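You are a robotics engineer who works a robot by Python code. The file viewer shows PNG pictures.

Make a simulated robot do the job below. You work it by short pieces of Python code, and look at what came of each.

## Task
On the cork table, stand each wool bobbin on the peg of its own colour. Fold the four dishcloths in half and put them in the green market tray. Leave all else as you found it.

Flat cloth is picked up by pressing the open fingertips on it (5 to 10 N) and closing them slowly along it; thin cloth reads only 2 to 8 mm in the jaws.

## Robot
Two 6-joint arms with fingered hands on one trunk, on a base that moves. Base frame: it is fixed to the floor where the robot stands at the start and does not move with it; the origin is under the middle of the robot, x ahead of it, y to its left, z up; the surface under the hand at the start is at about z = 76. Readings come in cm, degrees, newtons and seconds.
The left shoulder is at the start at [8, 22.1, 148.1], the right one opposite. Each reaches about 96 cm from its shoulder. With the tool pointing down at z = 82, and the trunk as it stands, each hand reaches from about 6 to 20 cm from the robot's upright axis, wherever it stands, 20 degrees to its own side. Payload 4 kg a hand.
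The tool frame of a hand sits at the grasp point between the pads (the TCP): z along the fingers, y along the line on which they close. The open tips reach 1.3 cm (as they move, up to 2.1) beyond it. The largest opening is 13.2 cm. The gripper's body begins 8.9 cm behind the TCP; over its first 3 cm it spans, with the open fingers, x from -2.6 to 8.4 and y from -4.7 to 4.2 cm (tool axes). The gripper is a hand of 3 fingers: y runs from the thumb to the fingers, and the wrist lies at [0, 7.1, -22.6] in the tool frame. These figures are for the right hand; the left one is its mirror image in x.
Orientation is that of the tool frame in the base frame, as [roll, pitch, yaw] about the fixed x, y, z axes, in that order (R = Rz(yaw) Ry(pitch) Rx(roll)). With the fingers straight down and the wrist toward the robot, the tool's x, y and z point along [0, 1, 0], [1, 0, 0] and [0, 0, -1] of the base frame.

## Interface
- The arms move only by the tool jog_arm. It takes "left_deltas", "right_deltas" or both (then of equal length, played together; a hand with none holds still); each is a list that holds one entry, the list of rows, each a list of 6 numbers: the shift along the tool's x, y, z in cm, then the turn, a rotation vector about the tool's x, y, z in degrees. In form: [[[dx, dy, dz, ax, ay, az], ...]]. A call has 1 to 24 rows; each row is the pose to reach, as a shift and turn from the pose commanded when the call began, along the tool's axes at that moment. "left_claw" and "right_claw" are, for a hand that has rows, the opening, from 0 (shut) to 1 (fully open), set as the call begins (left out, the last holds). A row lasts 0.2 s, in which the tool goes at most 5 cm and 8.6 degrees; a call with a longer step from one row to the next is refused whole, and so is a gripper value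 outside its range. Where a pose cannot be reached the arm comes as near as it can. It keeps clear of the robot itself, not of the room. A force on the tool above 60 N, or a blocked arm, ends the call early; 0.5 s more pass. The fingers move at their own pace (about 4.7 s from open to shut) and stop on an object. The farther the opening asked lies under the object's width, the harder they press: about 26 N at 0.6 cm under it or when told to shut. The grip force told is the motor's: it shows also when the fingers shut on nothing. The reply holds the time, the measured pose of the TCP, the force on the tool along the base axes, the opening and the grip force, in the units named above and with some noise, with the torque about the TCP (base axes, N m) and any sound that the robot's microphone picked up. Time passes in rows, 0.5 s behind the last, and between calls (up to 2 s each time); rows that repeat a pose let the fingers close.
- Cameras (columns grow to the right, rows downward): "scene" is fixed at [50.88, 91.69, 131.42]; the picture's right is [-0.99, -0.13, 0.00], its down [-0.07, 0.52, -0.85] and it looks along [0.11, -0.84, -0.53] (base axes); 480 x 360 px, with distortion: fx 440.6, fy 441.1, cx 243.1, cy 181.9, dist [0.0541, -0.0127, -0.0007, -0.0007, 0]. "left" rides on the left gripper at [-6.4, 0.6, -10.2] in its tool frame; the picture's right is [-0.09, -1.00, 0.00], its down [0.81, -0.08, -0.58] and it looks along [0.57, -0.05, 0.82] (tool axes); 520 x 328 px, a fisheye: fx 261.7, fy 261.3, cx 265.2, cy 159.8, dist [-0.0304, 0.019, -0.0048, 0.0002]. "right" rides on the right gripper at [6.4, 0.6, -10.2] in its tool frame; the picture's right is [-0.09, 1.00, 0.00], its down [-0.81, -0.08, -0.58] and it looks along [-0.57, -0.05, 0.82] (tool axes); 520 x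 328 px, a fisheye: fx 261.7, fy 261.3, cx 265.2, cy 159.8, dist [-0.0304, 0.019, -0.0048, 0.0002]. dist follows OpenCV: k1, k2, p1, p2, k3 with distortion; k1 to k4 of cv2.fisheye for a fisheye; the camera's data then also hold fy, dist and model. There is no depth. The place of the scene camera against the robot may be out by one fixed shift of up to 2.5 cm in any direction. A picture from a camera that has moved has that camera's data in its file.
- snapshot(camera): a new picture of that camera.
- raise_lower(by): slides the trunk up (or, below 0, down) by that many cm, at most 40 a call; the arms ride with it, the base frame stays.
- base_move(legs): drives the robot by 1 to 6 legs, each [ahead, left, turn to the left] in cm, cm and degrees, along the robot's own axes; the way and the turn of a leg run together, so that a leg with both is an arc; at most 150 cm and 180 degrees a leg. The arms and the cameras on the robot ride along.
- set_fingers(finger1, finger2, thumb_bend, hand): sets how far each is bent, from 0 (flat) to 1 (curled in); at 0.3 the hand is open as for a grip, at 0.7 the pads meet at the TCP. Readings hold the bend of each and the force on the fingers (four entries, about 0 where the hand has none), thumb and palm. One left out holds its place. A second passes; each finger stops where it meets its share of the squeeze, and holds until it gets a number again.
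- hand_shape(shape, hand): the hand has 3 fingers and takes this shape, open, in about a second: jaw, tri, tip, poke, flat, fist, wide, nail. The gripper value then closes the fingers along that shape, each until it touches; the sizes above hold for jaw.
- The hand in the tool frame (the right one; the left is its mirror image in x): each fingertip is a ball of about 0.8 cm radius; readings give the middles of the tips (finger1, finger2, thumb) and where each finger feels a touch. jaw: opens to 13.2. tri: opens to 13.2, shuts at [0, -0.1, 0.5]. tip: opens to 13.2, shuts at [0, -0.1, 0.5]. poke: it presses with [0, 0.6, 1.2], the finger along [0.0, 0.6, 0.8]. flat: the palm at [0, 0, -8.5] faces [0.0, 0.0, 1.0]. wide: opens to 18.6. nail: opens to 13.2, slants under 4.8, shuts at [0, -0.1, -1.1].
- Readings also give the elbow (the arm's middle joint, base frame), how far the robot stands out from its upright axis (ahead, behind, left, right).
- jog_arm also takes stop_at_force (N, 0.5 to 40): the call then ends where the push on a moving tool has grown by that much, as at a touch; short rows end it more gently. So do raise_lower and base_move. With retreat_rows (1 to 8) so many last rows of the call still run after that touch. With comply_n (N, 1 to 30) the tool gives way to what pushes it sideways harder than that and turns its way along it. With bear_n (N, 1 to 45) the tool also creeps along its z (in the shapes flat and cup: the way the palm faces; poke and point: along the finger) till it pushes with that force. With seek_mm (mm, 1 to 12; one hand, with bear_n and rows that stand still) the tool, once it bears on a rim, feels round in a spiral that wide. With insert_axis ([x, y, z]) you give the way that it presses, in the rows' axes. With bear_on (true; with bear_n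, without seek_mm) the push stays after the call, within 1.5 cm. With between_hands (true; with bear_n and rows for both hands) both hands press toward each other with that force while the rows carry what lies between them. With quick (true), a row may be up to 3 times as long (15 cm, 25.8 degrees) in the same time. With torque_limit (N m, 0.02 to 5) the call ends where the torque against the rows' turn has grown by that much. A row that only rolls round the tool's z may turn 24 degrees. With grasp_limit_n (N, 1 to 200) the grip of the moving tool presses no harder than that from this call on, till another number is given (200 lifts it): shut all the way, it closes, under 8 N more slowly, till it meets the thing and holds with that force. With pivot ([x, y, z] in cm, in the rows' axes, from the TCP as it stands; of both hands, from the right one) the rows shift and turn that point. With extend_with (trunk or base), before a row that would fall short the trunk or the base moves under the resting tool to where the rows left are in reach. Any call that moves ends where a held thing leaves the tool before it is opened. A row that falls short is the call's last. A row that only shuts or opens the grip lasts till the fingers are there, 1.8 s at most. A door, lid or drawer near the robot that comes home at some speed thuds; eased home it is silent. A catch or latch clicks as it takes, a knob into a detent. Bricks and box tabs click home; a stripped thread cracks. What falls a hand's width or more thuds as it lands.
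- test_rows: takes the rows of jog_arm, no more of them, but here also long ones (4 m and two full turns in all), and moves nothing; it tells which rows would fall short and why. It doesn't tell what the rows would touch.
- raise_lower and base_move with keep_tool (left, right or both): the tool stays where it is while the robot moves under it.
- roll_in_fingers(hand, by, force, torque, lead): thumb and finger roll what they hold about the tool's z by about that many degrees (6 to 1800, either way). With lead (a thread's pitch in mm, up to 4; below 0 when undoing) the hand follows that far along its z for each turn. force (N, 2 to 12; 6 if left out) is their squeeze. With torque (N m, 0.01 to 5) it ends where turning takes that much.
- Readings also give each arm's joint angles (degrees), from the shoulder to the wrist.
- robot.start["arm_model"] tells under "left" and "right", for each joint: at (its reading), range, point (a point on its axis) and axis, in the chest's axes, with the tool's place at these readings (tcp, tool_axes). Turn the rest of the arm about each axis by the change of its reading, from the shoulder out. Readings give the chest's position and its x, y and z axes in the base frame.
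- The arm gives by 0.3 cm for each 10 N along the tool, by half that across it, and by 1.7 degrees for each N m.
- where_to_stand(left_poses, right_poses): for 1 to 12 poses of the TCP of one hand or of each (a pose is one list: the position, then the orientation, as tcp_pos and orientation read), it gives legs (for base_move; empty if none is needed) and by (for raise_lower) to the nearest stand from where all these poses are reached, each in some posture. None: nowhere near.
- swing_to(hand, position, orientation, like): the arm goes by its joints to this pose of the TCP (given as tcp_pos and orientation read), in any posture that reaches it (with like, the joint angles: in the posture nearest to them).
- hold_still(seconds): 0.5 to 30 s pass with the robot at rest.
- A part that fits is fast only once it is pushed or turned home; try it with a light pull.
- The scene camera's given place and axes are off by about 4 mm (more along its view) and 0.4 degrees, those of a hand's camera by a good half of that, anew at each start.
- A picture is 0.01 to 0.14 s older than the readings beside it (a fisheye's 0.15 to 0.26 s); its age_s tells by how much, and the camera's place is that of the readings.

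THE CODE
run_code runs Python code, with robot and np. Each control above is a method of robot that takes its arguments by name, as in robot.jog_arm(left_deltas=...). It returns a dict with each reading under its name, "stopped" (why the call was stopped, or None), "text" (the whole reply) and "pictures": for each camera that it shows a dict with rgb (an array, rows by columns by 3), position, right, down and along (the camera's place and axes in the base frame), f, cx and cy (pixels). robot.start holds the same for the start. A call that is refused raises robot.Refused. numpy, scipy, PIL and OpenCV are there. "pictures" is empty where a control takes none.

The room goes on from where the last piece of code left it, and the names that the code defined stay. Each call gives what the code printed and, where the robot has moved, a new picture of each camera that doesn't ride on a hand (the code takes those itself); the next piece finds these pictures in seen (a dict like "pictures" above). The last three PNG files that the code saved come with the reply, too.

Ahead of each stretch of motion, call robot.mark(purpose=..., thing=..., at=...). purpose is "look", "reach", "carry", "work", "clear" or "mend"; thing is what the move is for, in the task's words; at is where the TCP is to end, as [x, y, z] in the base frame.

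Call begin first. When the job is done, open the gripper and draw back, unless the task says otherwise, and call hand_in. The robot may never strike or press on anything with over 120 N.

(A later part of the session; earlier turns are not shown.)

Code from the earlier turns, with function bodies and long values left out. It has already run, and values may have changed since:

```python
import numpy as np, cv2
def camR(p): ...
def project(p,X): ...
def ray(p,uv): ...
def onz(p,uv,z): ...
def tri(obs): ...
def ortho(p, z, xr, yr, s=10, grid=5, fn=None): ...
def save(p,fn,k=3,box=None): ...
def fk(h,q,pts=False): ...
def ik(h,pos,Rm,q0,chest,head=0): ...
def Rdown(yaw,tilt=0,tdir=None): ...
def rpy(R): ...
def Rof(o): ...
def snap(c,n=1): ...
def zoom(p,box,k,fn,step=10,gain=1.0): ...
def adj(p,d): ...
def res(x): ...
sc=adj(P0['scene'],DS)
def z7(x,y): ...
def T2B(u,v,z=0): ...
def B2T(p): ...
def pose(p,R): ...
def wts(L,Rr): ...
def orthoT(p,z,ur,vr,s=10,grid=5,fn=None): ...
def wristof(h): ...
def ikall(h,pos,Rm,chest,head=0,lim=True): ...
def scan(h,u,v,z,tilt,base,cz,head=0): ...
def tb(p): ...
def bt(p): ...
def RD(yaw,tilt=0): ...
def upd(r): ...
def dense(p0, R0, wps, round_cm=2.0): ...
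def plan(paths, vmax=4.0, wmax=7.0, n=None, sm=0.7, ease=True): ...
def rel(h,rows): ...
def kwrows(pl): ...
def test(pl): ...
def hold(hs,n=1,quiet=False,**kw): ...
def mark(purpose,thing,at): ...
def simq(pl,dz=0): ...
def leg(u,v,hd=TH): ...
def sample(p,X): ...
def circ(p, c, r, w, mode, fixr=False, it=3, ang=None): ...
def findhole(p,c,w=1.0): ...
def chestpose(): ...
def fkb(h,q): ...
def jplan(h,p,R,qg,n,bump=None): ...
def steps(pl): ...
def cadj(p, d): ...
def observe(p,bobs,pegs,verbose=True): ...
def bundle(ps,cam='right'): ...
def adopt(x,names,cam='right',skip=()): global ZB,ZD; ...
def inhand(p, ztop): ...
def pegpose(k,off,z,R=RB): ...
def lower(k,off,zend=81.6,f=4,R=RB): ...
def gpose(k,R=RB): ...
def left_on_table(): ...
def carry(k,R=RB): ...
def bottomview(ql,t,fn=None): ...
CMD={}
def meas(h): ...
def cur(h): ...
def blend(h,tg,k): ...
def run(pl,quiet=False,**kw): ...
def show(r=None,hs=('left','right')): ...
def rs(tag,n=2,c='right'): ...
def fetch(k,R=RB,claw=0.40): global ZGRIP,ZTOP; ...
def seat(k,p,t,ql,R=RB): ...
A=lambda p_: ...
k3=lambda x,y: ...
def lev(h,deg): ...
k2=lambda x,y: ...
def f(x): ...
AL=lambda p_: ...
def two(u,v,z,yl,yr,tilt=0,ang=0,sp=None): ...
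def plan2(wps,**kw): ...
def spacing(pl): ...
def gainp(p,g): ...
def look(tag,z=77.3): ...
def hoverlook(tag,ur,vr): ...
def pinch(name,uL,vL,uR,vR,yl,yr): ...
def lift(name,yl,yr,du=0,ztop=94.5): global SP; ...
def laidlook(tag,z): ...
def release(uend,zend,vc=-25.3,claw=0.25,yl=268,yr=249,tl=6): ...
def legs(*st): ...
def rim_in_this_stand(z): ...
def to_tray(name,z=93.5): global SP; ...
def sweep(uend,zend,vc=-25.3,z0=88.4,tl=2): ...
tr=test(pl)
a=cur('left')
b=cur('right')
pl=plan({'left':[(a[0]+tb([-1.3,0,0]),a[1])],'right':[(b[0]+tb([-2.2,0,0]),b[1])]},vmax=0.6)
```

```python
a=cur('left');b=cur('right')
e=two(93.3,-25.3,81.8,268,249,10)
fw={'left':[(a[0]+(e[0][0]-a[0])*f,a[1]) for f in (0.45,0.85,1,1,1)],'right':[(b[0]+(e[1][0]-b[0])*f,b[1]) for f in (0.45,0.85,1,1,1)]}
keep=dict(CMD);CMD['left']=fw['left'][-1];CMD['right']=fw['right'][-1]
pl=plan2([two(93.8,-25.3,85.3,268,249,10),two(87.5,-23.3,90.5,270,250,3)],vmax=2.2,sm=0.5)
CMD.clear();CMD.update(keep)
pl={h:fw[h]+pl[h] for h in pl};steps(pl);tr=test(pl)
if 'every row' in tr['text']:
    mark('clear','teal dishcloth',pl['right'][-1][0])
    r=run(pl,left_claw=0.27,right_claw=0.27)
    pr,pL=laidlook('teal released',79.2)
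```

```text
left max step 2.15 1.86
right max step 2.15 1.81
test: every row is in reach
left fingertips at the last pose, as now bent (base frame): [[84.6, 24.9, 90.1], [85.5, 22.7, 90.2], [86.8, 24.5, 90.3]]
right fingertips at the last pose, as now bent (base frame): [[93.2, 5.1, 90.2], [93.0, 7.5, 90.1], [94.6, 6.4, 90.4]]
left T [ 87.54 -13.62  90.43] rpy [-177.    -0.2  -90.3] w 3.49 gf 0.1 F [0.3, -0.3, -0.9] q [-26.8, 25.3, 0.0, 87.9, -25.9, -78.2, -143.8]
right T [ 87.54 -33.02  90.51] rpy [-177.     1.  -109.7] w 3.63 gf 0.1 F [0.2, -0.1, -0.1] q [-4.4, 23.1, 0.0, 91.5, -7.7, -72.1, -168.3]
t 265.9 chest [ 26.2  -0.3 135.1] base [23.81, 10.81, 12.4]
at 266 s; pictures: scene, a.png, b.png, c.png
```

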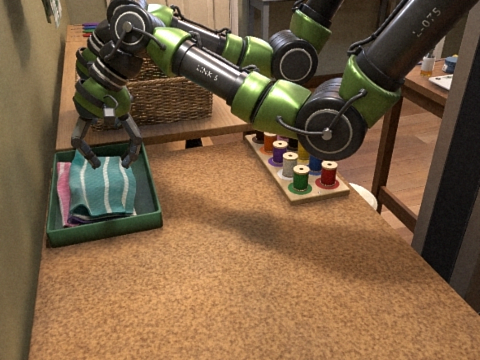

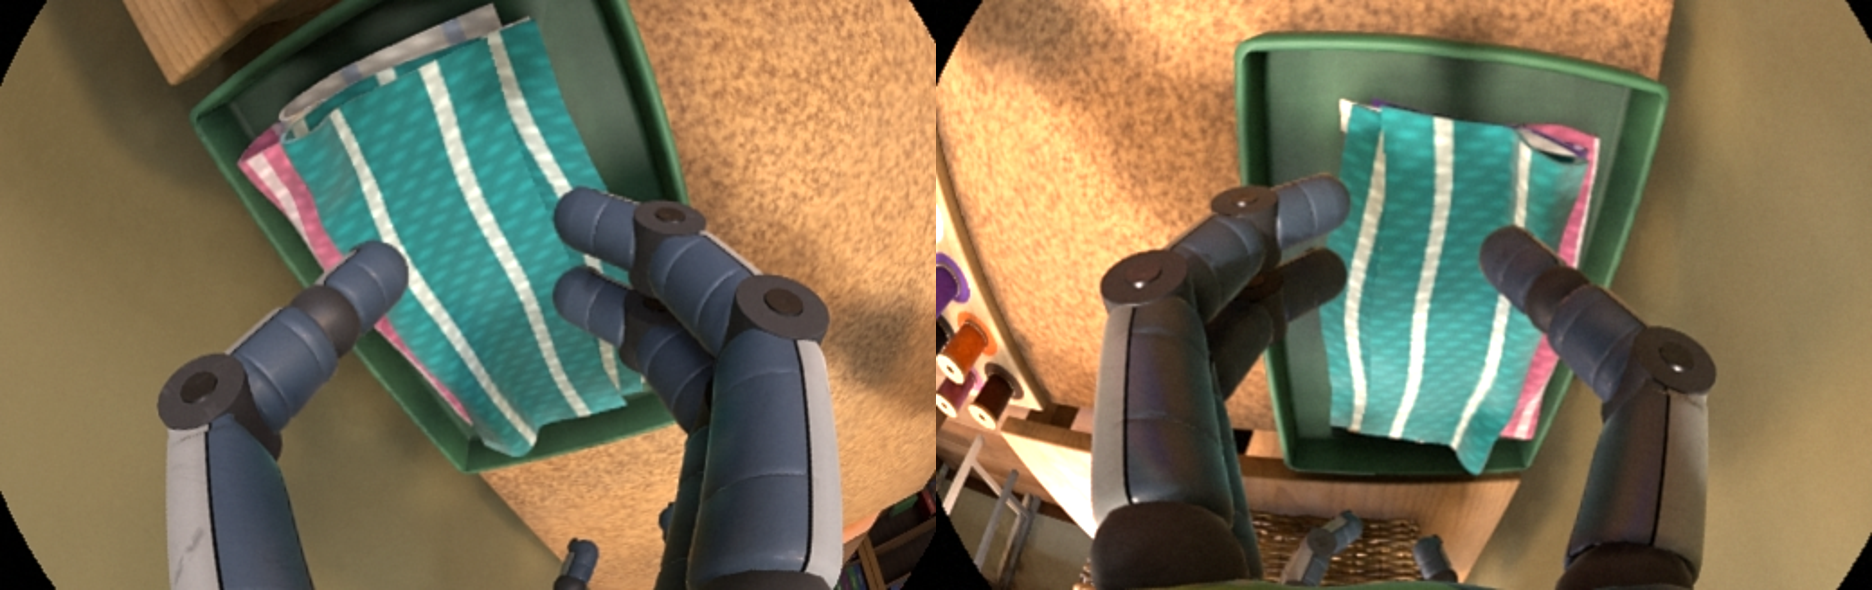

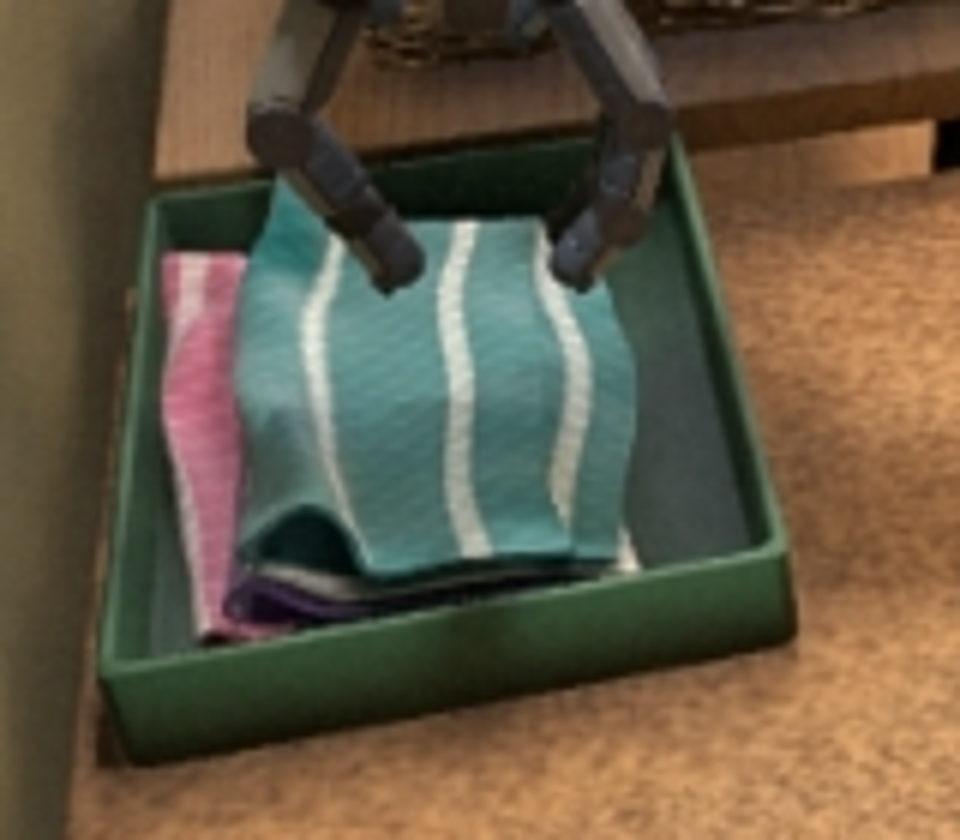

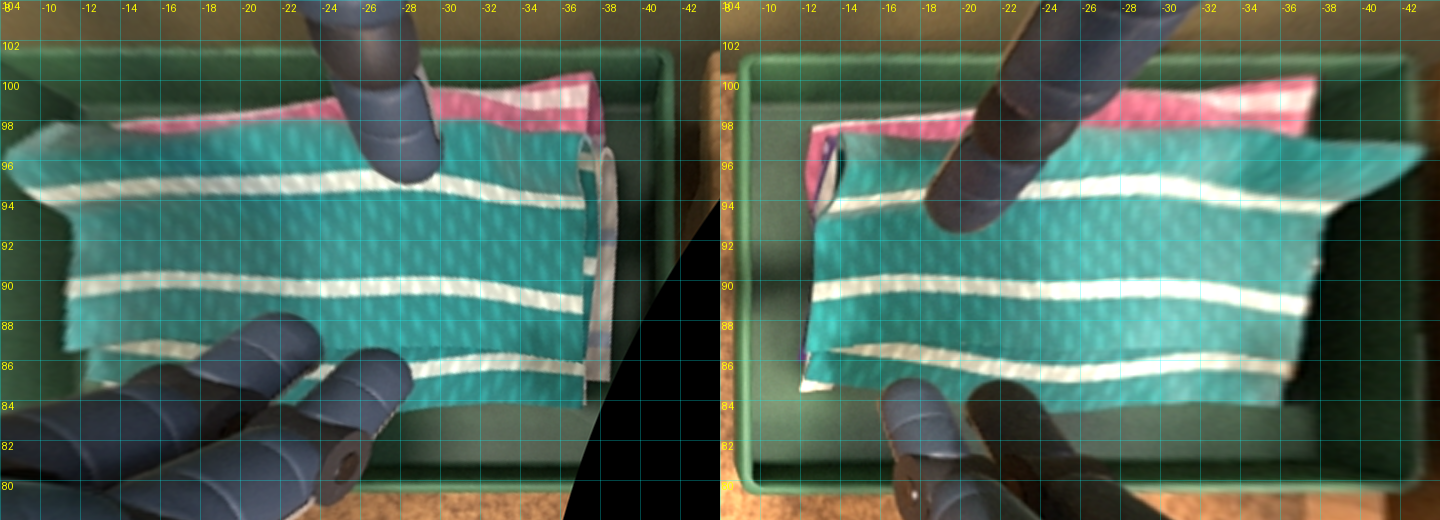

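```python
ps=snap('scene',8);pr=rs('final',4);pL=rs('final',4,'left')
zoom(ps,(45,135,165,240),11,'a.png',gain=1.2);zoom(pr,(120,0,380,270),4,'b.png',gain=1.2);zoom(pL,(200,40,400,280),5,'c.png',gain=1.4)
```

```text
at 266 s; pictures: a.png, b.png, c.png
```

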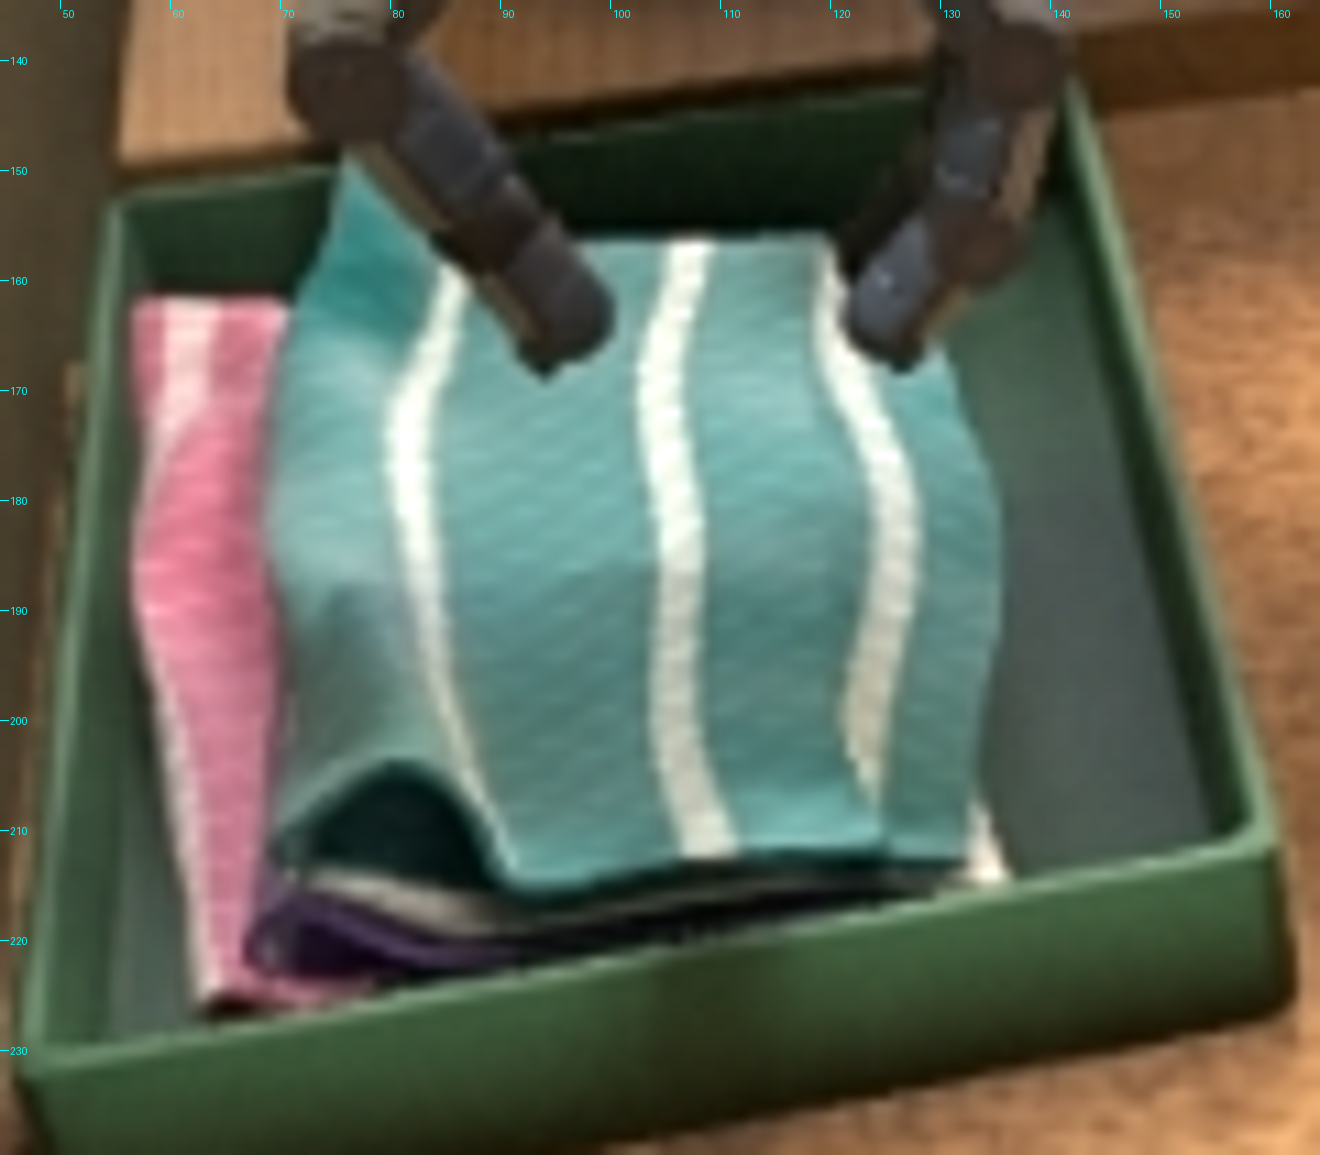

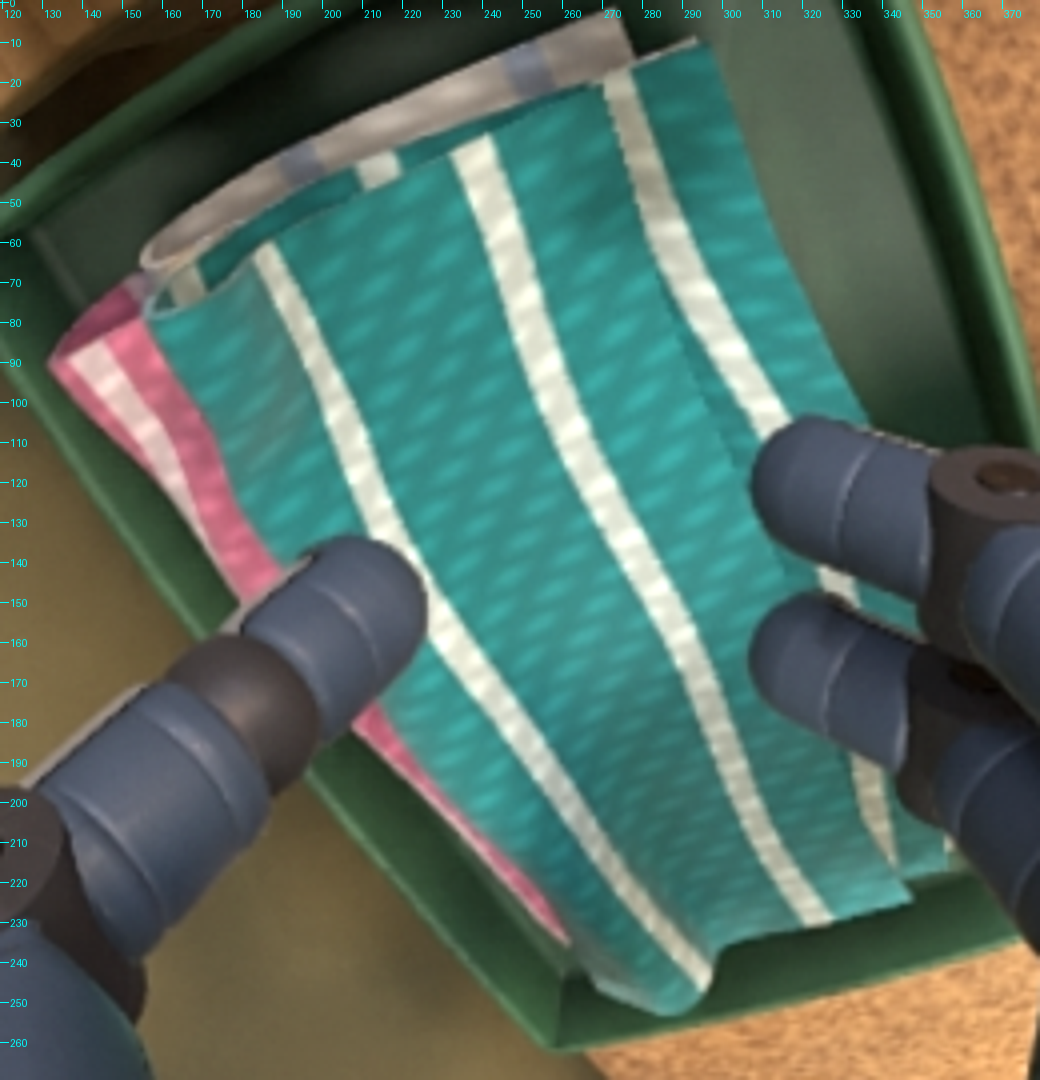

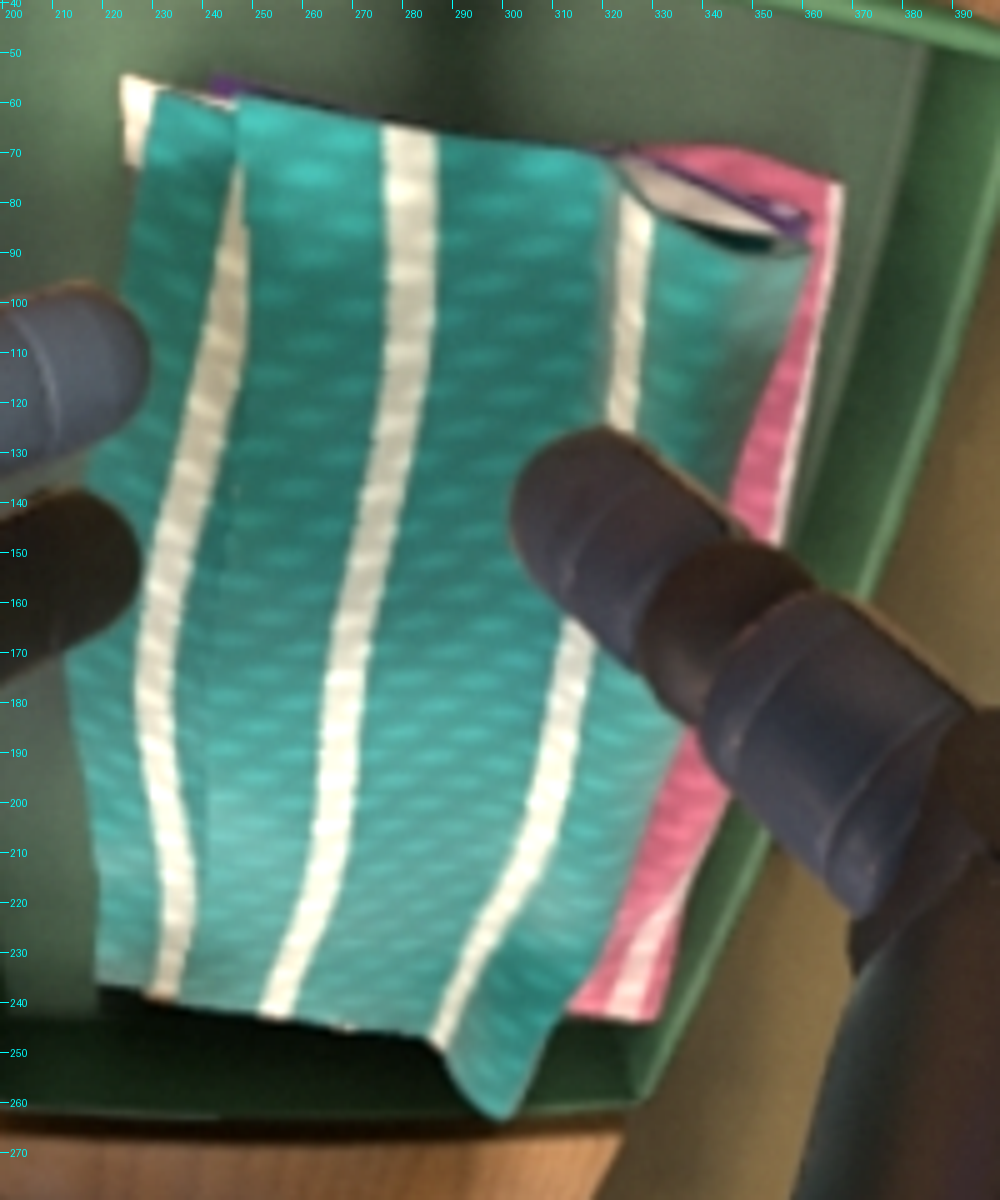

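```python
S_=lambda x,y:(45+x/11-.5,135+y/11-.5);R_=lambda x,y:(120+x/4-.5,y/4-.5);L2=lambda x,y:(200+x/5-.5,40+y/5-.5)
for nm,obs in [('left crest',[(sc,S_(390,760)),(A(pr),R_(670,1015)),(AL(pL),L2(690,238))]),
 ('right crest',[(A(pr),R_(190,305)),(AL(pL),L2(503,1120))]),
 ('top left corner',[(sc,S_(888,838)),(A(pr),R_(912,900)),(AL(pL),L2(237,95))]),
 ('bottom left corner',[(sc,S_(967,858)),(A(pr),R_(947,870)),(AL(pL),L2(157,92))]),
 ('top right corner',[(A(pr),R_(603,82)),(sc,S_(820,232))]),
 ('bottom right corner',[(A(pr),R_(712,42)),(AL(pL),L2(95,982))]),
 ('stripe right',[(A(pr),R_(470,143)),(AL(pL),L2(277,1017)),(sc,S_(692,240))]),
 ('stripe left',[(A(pr),R_(815,922)),(AL(pL),L2(410,127)),(sc,S_(712,855))]),
 ('rim far left',[(A(pr),R_(555,1048)),(sc,S_(35,1058))]),
 ('rim far right',[(AL(pL),L2(643,1100)),(sc,S_(115,208))])]:
    X,e=tri(obs);print(nm,np.round(bt(X),1),np.round(np.abs(e).max(),1))
```

```text
left crest [ 94.3 -13.   82.3] 7.1
right crest [ 94.5 -37.2  82.7] 3.6
top left corner [ 86.5 -12.   79.7] 1.7
bottom left corner [ 85.2 -12.1  79. ] 2.2
top right corner [ 86.1 -37.1  78.7] 2.5
bottom right corner [ 83.5 -37.   78.4] 0.6
stripe right [ 88.8 -37.1  79.1] 1.2
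stripe left [ 89.6 -12.4  79.7] 2.9
rim far left [100.5  -9.   80.2] 0.7
rim far right [101.  -42.   79.3] 0.6
at 266 s; pictures: none, as the robot has not moved
```

```python
pl=plan({'left':[(tb([68,3,97]),RD(275))],'right':[(tb([68,-22,97]),RD(248))]},vmax=1.9)
tr=test(pl)
if 'every row' in tr['text']:
    mark('clear','teal dishcloth',pl['right'][-1][0])
    r=run(pl,left_claw=1.0,right_claw=1.0)
    ps=snap('scene',4);save(ps,'a.png',3);save(rs('end',2),'b.png',2);save(gainp(rs('end',2,'left'),1.2),'c.png',2)
```

```text
test: every row is in reach
left fingertips at the last pose, as now bent (base frame): [[57.8, 30.6, 96.5], [59.0, 28.5, 96.4], [63.0, 32.2, 96.6]]
right fingertips at the last pose, as now bent (base frame): [[68.4, 6.9, 96.5], [68.3, 9.3, 96.5], [73.8, 8.3, 96.5]]
left T [68.    2.91 97.03] rpy [ 1.80e+02  1.00e-01 -8.51e+01] w 13.14 gf 0.0 F [0.0, -0.1, -0.5] q [-25.4, -2.7, 0.0, 139.2, -26.7, -103.3, -151.4]
right T [ 68.04 -21.96  97.06] rpy [ 179.8    0.  -112.1] w 13.17 gf 0.1 F [0.9, -0.5, 0.1] q [-19.7, 3.5, 0.0, 132.2, -18.6, -99.1, -159.6]
t 270.3 chest [ 26.1  -0.2 135.1] base [23.81, 10.81, 12.4]
at 270 s; pictures: scene, a.png, b.png, c.png
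```

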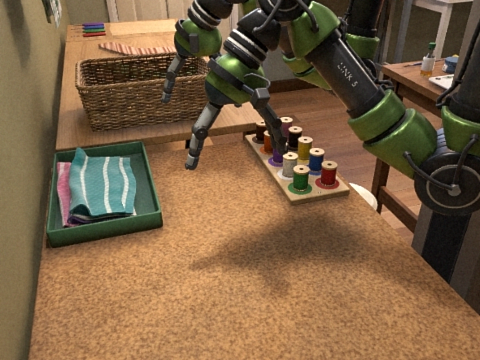

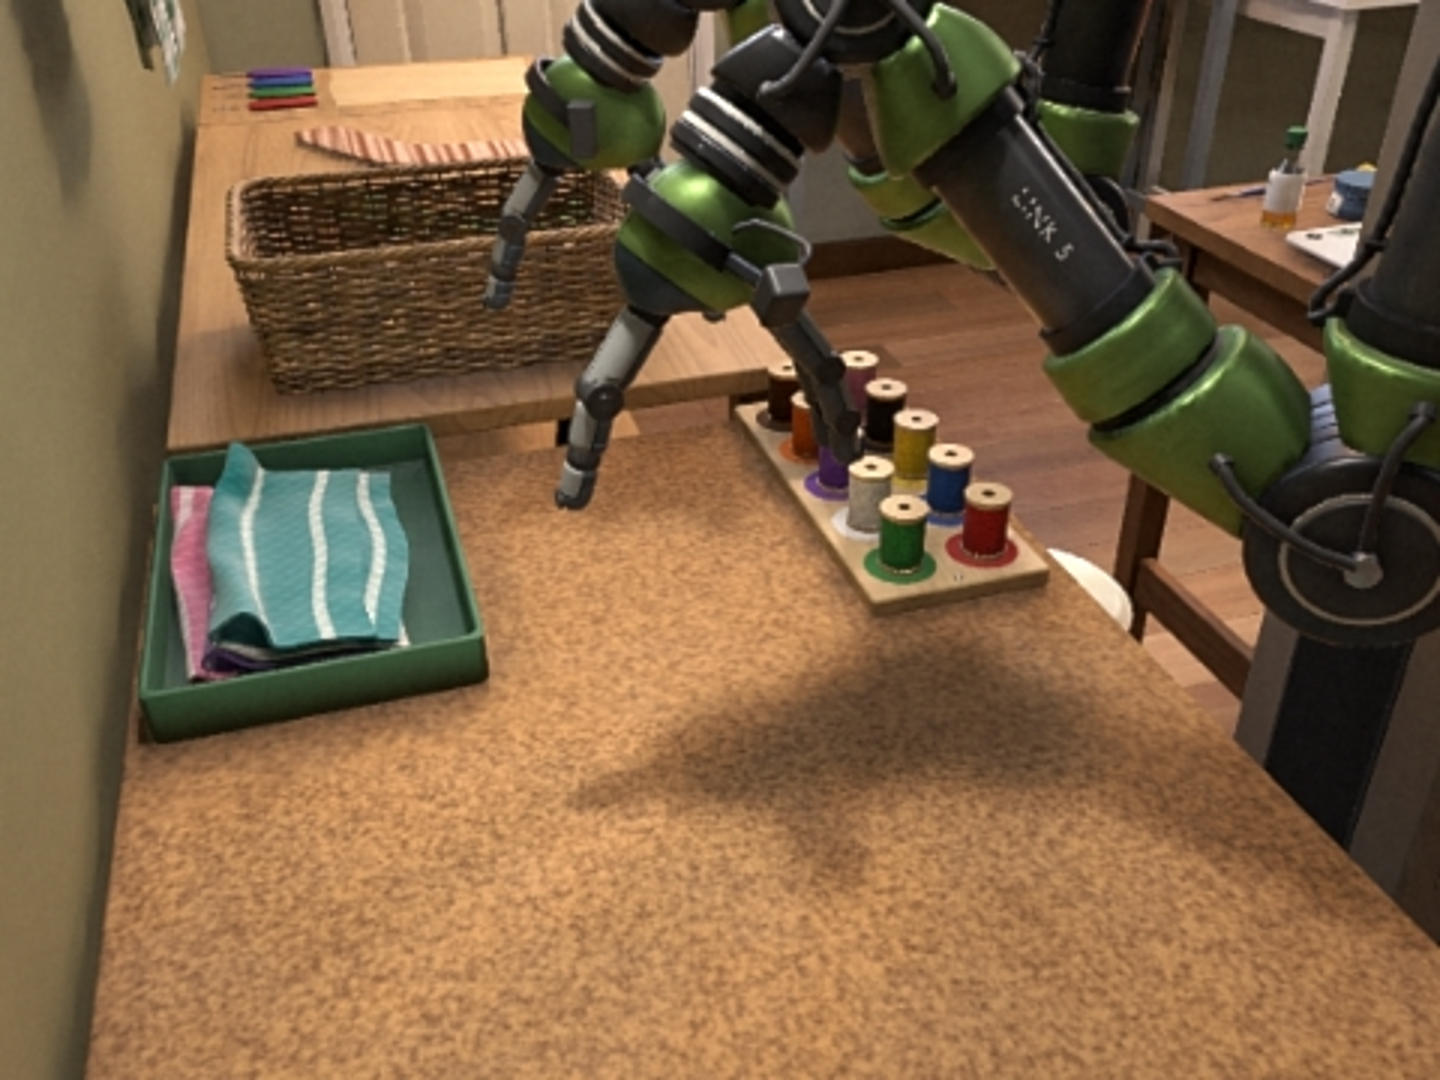

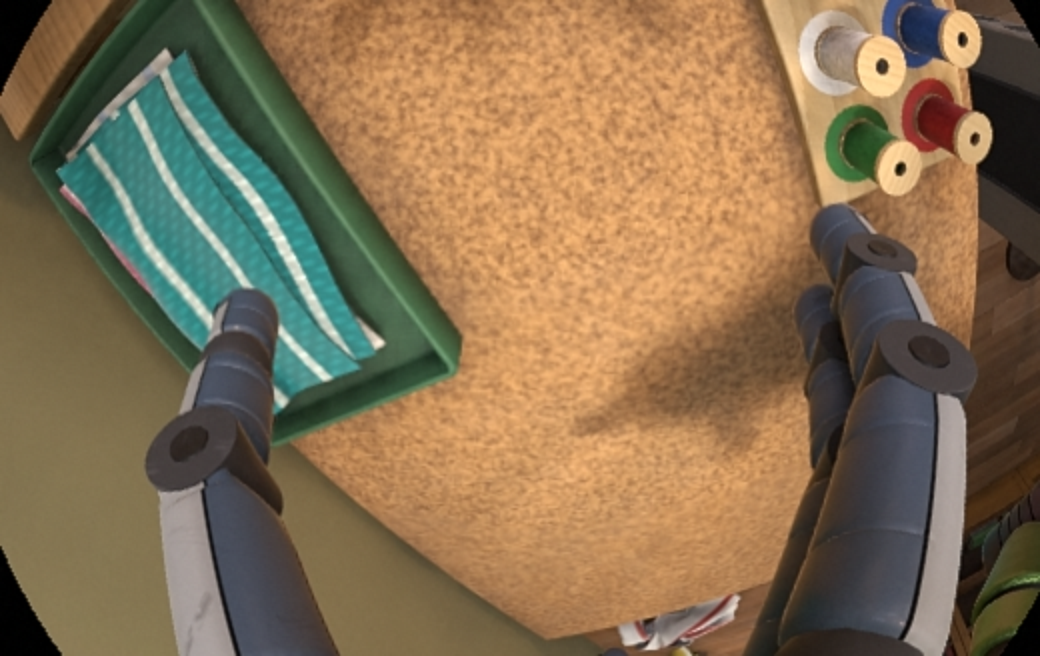

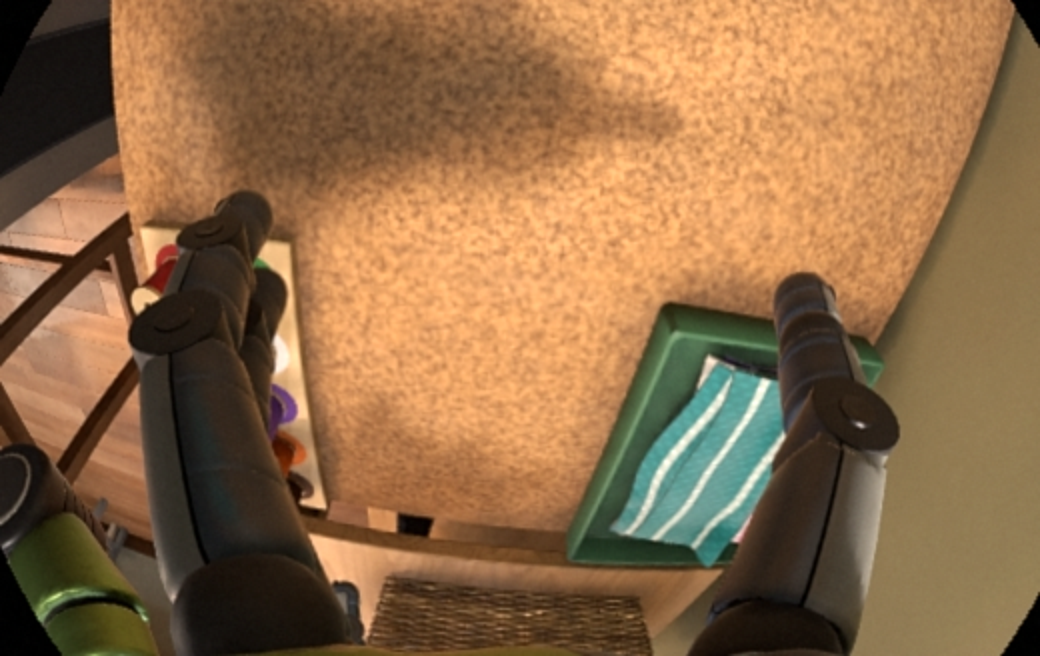

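Request:
hand_in()

```text
Handed in.
```

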